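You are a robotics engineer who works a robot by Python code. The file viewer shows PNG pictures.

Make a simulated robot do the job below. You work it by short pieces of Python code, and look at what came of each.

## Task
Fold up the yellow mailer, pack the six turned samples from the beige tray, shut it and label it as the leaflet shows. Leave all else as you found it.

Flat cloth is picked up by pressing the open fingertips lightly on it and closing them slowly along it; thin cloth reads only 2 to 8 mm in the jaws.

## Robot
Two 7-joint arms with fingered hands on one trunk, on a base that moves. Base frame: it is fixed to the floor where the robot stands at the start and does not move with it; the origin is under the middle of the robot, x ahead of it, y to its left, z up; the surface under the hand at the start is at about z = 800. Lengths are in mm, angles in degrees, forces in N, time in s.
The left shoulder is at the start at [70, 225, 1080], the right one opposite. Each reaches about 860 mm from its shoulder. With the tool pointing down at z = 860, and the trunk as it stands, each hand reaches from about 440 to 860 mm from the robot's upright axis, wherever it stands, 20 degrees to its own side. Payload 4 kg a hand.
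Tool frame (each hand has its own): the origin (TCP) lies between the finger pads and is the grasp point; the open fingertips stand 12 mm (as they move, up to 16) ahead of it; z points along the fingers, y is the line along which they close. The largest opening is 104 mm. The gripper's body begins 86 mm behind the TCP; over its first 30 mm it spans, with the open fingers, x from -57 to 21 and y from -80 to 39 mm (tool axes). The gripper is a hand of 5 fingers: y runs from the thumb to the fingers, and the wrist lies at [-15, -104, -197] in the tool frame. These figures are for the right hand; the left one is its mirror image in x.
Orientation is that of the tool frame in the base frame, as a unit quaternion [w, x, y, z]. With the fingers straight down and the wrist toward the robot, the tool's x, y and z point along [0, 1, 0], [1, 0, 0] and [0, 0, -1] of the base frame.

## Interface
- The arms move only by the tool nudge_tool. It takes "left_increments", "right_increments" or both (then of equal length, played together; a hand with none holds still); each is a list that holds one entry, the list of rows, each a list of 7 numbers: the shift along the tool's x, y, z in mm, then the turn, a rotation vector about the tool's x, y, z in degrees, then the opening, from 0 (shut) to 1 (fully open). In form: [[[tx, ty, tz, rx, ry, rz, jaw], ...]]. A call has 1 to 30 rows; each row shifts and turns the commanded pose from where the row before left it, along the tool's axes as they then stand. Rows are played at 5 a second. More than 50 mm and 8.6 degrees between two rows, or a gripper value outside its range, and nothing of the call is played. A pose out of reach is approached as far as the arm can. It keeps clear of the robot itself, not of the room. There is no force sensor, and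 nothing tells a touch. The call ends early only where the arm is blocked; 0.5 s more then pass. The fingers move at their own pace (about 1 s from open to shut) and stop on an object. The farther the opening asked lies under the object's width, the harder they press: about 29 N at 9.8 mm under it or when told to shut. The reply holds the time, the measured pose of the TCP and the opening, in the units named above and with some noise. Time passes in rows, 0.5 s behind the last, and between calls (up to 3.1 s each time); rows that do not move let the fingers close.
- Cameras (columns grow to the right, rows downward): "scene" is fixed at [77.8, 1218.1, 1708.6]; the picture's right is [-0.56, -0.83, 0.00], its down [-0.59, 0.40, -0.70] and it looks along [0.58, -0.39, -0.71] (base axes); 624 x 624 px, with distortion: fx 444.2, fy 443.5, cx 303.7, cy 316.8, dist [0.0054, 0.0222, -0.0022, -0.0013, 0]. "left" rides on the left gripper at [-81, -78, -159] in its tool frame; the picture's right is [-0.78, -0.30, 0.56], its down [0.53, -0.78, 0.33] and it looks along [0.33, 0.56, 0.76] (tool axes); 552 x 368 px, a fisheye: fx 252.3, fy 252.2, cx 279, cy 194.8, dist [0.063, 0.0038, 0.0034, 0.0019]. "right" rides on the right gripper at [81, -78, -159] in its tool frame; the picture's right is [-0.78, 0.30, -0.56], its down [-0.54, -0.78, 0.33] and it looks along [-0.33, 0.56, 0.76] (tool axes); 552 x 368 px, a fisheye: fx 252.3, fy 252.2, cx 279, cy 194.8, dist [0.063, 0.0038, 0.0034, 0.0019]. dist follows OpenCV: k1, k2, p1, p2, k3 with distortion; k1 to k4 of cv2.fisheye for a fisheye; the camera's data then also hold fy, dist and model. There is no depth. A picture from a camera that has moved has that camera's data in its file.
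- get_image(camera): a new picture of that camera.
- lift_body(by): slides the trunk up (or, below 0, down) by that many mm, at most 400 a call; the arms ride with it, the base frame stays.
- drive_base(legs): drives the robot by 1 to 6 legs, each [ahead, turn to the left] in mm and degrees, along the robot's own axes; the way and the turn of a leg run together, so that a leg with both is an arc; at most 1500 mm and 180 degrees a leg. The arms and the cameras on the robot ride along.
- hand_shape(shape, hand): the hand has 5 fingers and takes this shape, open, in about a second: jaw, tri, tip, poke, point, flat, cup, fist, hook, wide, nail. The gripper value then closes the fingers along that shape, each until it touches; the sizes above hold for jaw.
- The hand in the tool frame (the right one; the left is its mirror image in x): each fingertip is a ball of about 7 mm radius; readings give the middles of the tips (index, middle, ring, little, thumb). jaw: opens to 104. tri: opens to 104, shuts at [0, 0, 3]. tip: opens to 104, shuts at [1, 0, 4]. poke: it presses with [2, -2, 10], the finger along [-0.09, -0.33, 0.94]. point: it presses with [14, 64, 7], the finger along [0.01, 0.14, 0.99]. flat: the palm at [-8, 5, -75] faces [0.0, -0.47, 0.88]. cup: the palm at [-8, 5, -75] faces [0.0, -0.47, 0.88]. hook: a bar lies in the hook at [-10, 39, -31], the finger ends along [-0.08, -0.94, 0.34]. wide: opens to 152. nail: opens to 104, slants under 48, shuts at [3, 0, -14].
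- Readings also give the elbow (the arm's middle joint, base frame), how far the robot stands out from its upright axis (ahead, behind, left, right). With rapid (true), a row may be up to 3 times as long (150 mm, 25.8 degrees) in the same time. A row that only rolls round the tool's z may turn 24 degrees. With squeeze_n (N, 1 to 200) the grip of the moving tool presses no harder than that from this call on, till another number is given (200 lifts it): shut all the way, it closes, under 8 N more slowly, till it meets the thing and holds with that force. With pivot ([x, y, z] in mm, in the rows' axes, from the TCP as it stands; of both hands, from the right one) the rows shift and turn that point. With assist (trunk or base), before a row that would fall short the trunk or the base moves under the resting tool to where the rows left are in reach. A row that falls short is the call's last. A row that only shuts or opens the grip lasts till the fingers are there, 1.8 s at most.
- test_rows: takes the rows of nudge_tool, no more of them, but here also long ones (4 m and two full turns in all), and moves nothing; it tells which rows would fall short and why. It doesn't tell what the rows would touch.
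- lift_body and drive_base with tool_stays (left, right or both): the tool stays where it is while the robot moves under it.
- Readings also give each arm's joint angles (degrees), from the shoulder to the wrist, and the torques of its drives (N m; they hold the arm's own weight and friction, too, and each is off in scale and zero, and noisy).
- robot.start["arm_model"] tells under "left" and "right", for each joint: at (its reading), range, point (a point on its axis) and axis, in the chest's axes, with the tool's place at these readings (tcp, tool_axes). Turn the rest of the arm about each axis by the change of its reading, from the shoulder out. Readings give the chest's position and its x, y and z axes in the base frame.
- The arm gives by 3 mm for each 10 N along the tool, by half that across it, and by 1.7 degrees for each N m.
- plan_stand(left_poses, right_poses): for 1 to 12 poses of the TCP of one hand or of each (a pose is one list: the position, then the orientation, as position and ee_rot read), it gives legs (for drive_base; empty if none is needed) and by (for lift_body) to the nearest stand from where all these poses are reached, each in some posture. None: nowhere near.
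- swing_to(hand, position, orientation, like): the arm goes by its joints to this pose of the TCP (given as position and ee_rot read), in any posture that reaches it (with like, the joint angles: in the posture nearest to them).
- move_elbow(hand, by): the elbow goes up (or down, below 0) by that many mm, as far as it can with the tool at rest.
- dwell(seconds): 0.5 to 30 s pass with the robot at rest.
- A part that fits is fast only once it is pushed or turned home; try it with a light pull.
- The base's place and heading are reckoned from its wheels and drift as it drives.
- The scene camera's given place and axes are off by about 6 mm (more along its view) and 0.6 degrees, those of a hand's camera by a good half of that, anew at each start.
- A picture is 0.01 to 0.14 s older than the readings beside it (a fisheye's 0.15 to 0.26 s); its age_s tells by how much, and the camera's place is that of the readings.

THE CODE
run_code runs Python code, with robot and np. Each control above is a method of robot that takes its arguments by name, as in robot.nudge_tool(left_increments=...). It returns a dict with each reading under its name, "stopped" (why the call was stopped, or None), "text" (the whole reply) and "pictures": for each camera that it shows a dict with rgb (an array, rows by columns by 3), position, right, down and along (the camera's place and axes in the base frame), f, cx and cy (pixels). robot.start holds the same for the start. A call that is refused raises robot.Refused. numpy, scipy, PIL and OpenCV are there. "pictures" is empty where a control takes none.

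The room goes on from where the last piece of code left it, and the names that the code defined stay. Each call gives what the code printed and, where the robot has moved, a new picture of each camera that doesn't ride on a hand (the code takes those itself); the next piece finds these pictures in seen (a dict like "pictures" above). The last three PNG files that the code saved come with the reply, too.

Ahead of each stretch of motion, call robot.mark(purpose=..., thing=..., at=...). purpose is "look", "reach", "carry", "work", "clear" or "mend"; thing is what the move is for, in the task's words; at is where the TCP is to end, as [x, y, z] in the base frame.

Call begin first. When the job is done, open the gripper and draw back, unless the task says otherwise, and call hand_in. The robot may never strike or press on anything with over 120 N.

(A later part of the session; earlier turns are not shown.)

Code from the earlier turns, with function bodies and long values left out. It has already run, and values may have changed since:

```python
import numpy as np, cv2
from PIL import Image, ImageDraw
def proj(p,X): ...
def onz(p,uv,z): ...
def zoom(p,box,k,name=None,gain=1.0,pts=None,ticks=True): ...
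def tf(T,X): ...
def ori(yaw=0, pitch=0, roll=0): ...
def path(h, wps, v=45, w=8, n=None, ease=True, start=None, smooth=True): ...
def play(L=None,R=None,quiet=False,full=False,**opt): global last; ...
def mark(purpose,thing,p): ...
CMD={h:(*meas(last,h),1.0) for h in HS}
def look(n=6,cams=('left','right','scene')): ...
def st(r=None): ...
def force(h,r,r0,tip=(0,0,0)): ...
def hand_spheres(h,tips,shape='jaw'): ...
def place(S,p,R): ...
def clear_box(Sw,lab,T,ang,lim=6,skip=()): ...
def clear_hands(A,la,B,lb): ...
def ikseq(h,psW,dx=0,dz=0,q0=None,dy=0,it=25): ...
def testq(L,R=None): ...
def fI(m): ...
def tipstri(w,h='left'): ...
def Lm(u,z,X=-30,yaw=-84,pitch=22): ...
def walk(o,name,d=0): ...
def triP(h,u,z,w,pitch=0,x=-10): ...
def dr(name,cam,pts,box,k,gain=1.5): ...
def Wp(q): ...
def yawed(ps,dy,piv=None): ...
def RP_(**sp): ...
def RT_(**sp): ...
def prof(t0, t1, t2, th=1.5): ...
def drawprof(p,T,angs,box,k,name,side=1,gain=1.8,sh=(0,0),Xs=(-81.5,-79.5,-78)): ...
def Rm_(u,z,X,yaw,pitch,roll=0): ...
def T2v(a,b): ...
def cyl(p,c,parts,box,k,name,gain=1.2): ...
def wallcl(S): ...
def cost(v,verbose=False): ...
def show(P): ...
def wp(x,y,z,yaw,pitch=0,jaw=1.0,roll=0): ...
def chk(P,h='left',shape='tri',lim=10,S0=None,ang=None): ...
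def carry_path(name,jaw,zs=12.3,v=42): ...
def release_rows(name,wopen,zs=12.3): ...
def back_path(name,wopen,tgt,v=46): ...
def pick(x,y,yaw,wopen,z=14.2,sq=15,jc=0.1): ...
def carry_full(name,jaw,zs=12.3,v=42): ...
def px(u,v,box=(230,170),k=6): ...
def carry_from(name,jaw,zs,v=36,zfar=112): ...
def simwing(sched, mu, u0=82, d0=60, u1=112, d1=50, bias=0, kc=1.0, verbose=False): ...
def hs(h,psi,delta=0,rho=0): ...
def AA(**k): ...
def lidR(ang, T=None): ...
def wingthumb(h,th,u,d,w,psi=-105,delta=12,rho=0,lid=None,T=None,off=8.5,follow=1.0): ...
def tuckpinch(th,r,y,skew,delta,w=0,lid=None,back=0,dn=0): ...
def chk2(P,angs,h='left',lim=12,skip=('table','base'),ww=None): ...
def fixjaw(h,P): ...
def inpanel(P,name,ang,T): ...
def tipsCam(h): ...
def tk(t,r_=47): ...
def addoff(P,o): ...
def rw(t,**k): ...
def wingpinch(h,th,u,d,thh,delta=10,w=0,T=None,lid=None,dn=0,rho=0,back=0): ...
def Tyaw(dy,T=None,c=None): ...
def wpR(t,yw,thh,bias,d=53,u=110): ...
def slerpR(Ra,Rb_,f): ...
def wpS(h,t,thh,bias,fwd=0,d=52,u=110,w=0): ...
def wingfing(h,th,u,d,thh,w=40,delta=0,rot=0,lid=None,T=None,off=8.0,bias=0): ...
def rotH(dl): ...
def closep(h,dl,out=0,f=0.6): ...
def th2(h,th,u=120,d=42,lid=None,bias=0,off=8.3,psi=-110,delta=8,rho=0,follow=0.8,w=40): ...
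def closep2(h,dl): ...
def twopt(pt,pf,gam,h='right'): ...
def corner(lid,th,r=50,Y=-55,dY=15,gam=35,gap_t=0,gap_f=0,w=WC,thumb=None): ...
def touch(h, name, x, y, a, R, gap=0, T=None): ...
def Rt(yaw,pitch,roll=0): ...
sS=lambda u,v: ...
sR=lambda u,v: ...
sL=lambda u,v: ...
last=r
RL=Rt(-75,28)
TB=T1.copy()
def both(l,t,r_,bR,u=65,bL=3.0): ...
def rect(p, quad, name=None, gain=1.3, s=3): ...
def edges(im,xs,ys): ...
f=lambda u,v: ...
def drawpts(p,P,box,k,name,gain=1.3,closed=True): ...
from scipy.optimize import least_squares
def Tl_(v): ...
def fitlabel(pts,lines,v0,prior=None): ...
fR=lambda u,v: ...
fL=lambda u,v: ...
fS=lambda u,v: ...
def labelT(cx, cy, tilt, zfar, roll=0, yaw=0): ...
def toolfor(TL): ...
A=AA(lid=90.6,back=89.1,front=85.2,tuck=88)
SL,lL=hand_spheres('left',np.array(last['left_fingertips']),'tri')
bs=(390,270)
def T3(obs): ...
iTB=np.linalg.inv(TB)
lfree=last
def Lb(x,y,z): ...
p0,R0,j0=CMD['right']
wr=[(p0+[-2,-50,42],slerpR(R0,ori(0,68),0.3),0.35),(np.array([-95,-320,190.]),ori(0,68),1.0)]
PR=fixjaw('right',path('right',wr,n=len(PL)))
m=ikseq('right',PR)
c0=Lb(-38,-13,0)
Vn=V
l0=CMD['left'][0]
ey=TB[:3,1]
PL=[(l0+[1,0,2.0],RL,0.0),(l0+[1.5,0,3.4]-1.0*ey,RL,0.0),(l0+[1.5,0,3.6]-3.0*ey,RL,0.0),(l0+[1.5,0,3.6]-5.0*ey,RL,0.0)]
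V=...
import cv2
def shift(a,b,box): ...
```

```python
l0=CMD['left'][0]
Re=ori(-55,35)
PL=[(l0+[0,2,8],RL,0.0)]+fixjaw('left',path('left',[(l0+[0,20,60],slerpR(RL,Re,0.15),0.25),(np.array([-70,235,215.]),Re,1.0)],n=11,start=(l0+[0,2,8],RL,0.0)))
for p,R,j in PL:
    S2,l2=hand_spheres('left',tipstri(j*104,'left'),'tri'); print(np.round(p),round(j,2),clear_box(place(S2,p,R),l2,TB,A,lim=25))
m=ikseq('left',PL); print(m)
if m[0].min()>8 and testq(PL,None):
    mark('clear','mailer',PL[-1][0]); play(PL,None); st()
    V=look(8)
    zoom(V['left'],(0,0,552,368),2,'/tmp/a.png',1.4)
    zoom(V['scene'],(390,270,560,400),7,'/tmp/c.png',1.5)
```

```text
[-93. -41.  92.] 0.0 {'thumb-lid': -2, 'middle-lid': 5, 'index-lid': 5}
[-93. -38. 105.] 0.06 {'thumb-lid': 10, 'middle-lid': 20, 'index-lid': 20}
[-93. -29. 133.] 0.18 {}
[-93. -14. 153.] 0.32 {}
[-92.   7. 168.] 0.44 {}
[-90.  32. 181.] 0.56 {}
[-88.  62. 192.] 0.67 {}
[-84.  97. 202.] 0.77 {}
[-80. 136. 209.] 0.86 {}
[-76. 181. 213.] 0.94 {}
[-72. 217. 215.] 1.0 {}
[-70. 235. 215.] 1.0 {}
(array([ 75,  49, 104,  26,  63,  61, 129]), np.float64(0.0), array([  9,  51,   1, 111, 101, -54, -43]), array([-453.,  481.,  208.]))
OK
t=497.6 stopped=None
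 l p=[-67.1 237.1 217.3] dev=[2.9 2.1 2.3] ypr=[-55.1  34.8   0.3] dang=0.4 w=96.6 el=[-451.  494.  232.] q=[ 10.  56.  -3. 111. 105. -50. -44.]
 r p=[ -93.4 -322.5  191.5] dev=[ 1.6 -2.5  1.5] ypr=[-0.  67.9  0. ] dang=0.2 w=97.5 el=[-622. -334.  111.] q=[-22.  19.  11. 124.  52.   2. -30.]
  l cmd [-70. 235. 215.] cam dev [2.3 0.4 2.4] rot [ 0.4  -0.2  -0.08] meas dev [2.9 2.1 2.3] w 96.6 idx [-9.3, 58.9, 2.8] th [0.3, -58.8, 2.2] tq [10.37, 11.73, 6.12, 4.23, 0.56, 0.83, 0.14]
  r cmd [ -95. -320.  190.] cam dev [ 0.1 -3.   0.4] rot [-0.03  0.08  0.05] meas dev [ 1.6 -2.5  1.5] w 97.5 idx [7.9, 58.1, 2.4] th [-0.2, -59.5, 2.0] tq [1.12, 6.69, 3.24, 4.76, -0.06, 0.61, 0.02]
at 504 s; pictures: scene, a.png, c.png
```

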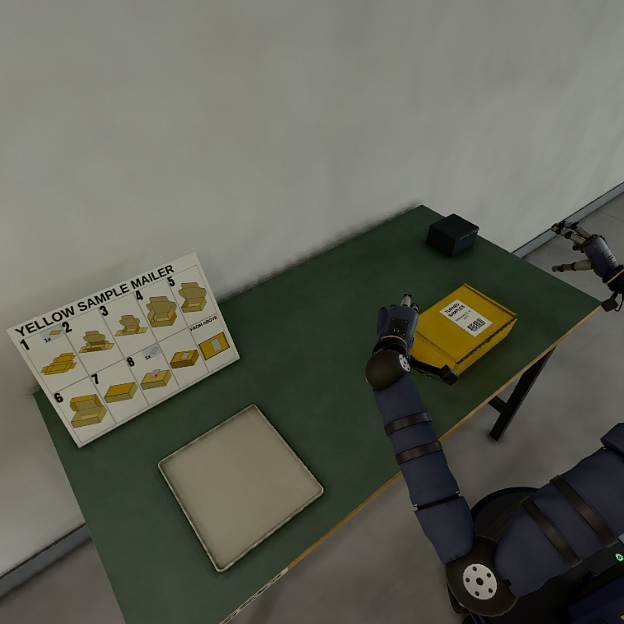

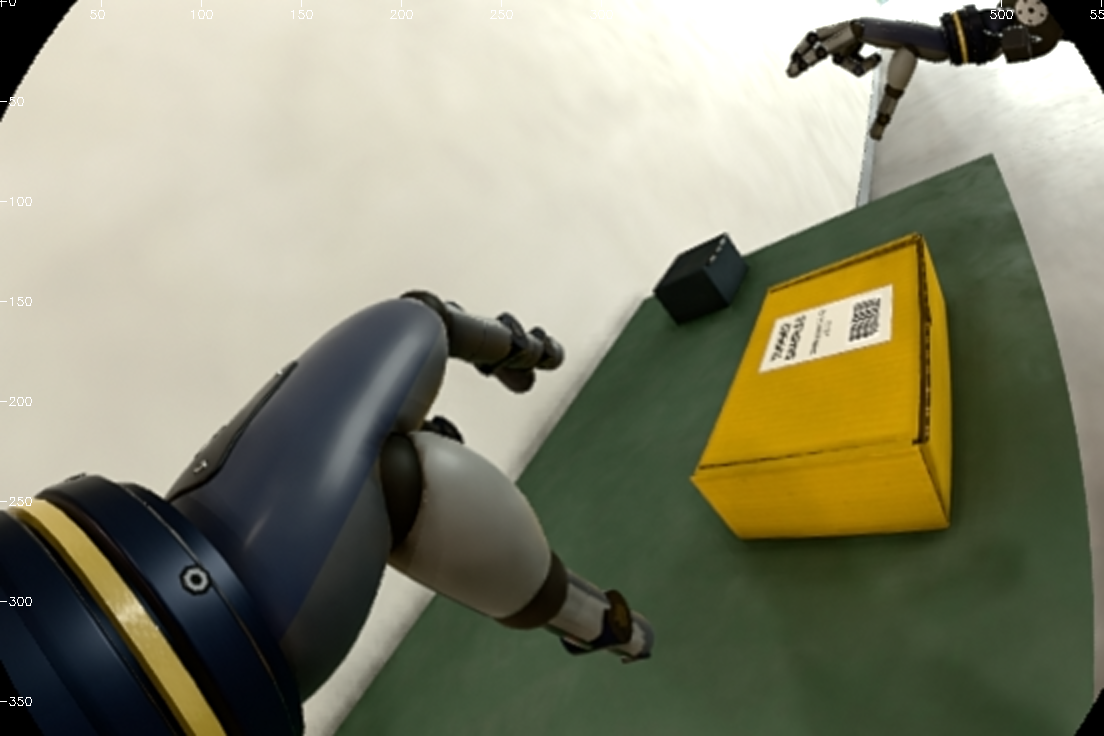

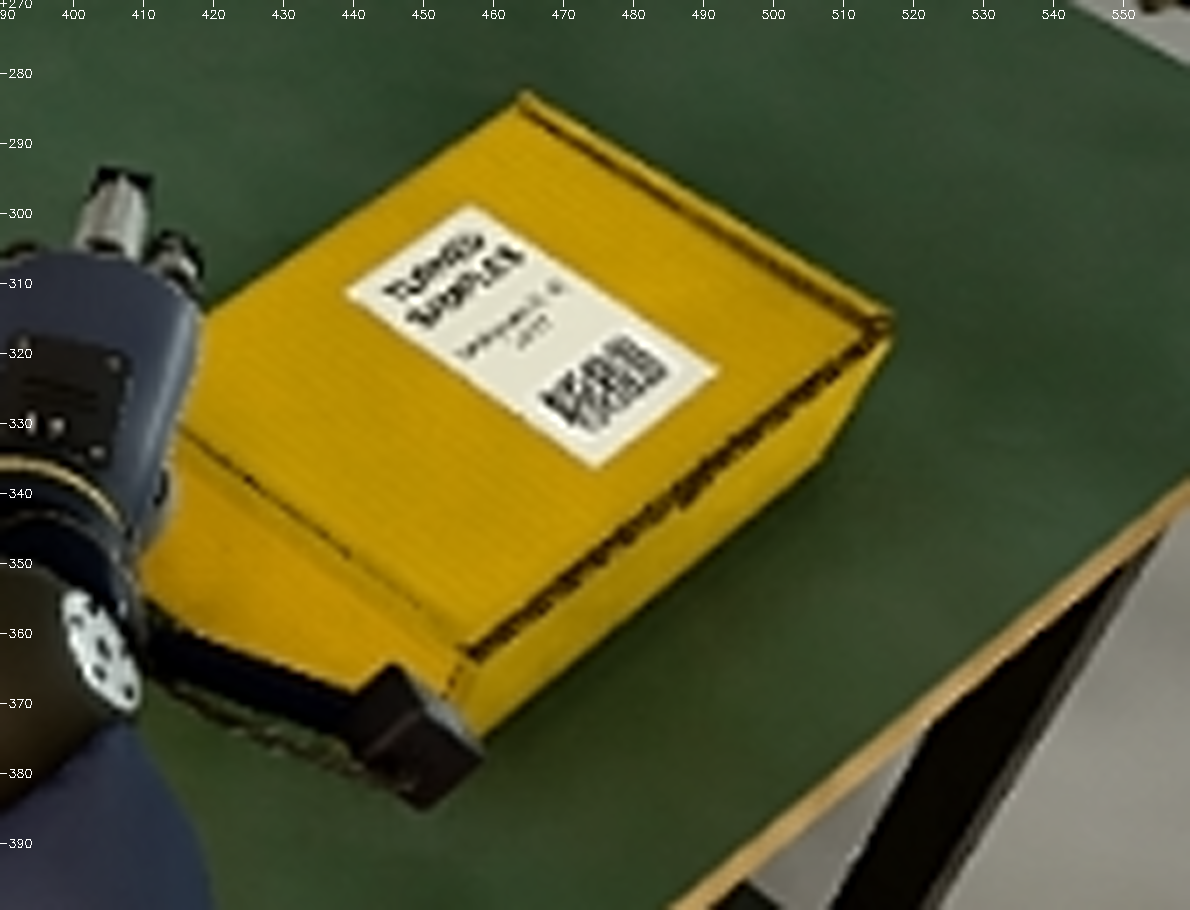

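```python
from scipy.ndimage import map_coordinates as mc
Sp_=V['scene']
for n_,(u,v) in dict(FL=(342,294),FR=(471,202),NR=(719,372),NL=(595,469)).items(): print(n_,np.round(tf(iTB,onz(Sp_,px(u,v,bs,7),78.2)),1))
k=3; ys=np.arange(150,-150,-1/k); xs=np.arange(105,-105,-1/k); YY,XX=np.meshgrid(ys,xs)
P=tf(TB,np.c_[XX.ravel(),YY.ravel(),np.full(XX.size,77.)]); uv=proj(Sp_,P)
im=np.dstack([mc(Sp_['rgb'][...,c].astype(float),[uv[:,1],uv[:,0]],order=3).reshape(XX.shape) for c in range(3)])
Image.fromarray(np.clip(im*1.5,0,255).astype(np.uint8)).save('/tmp/a.png')
zoom(Sp_,(160,305,245,385),12,'/tmp/b.png',1.6)
s0=robot.start['pictures']['scene']
for n_,b in dict(disp=(424,212,482,258),tray1=(152,452,175,480),tray2=(305,478,330,503),leaf=(60,405,110,450),leaf2=(205,320,245,365)).items(): print(n_,shift(s0,Sp_,b))
Image.fromarray(np.clip(np.hstack([s0['rgb'],Sp_['rgb']]).astype(float)*1.4,0,255).astype(np.uint8)).save('/tmp/c.png')
```

```text
FL [[56.9 20.2 76.7]]
FR [[ 57.5 -59.6  76.7]]
NR [[-58.2 -54.2  76.7]]
NL [[-58.2  21.9  76.7]]
disp [0.18 0.26]
tray1 [ 0.   -0.08]
tray2 [-0.87 10.29]
leaf [ 0.02 -0.05]
leaf2 [-0.02 -0.02]
at 504 s; pictures: a.png, b.png, c.png
```

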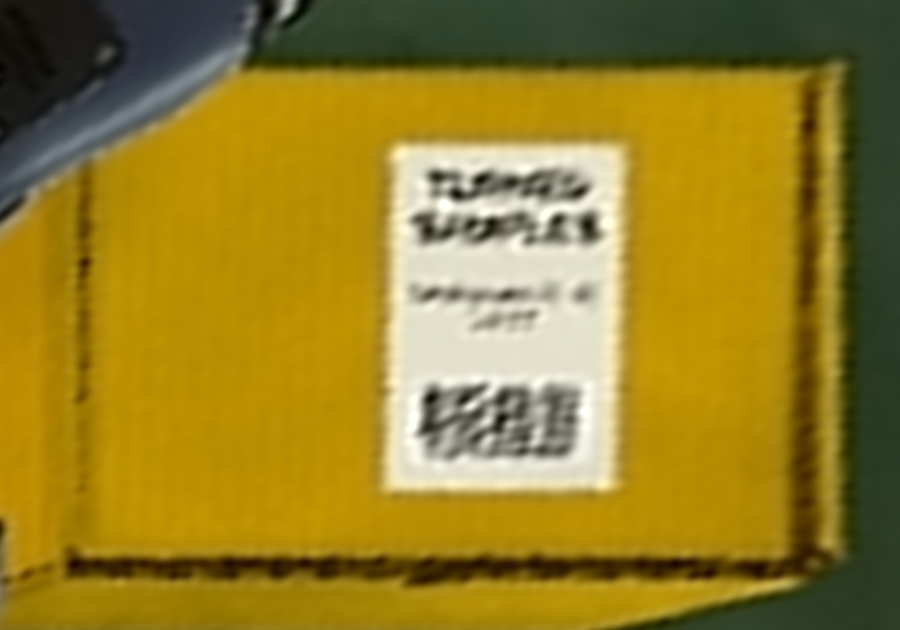

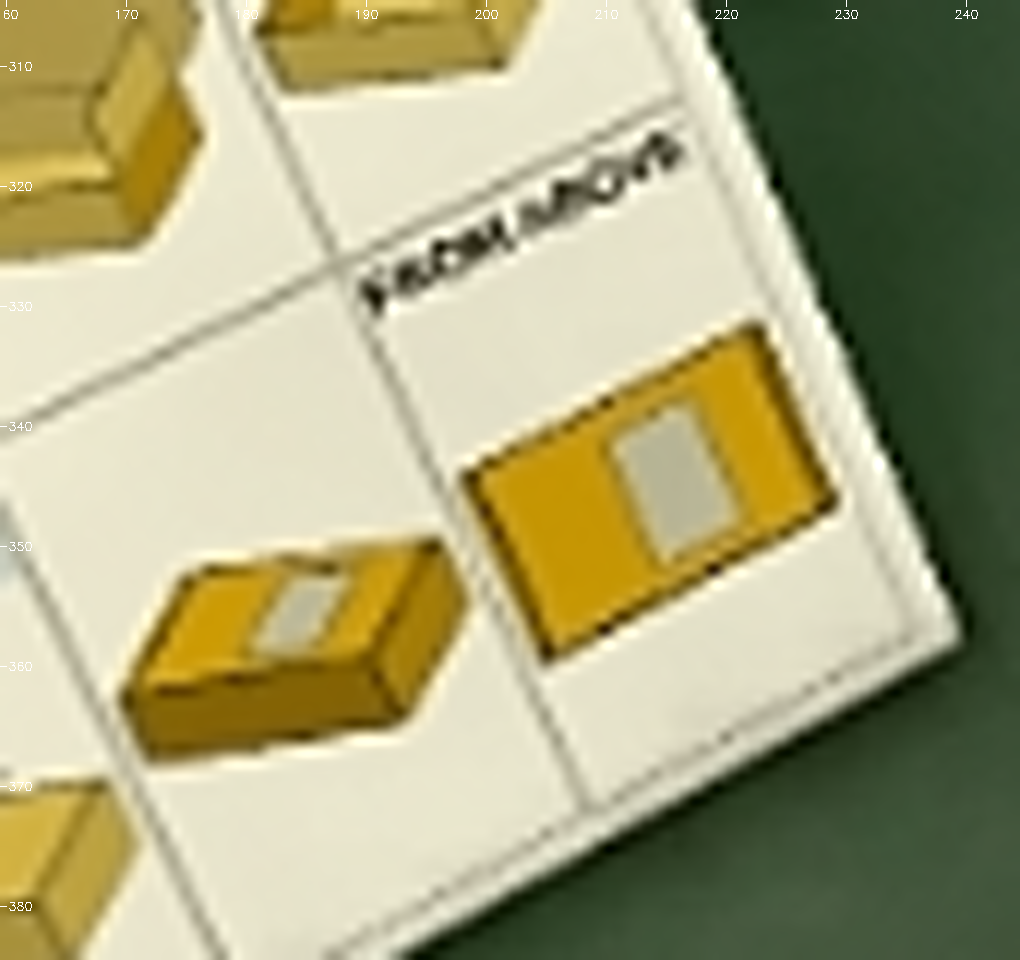

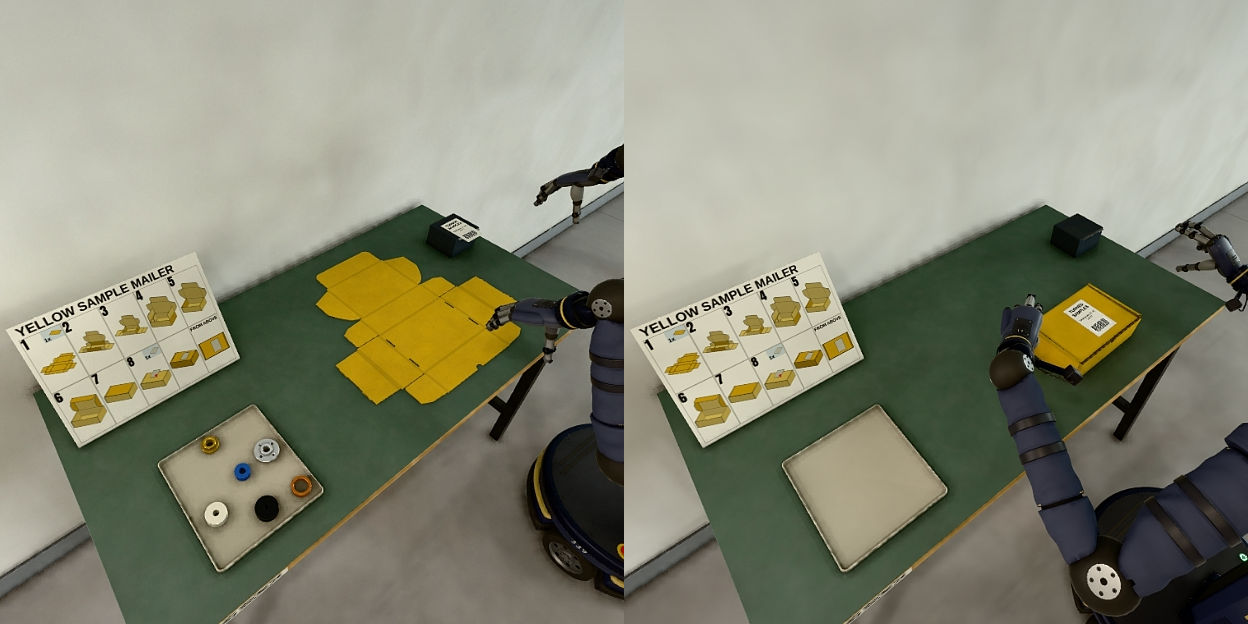

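Request:
hand_in()

```text
Handed in.
```

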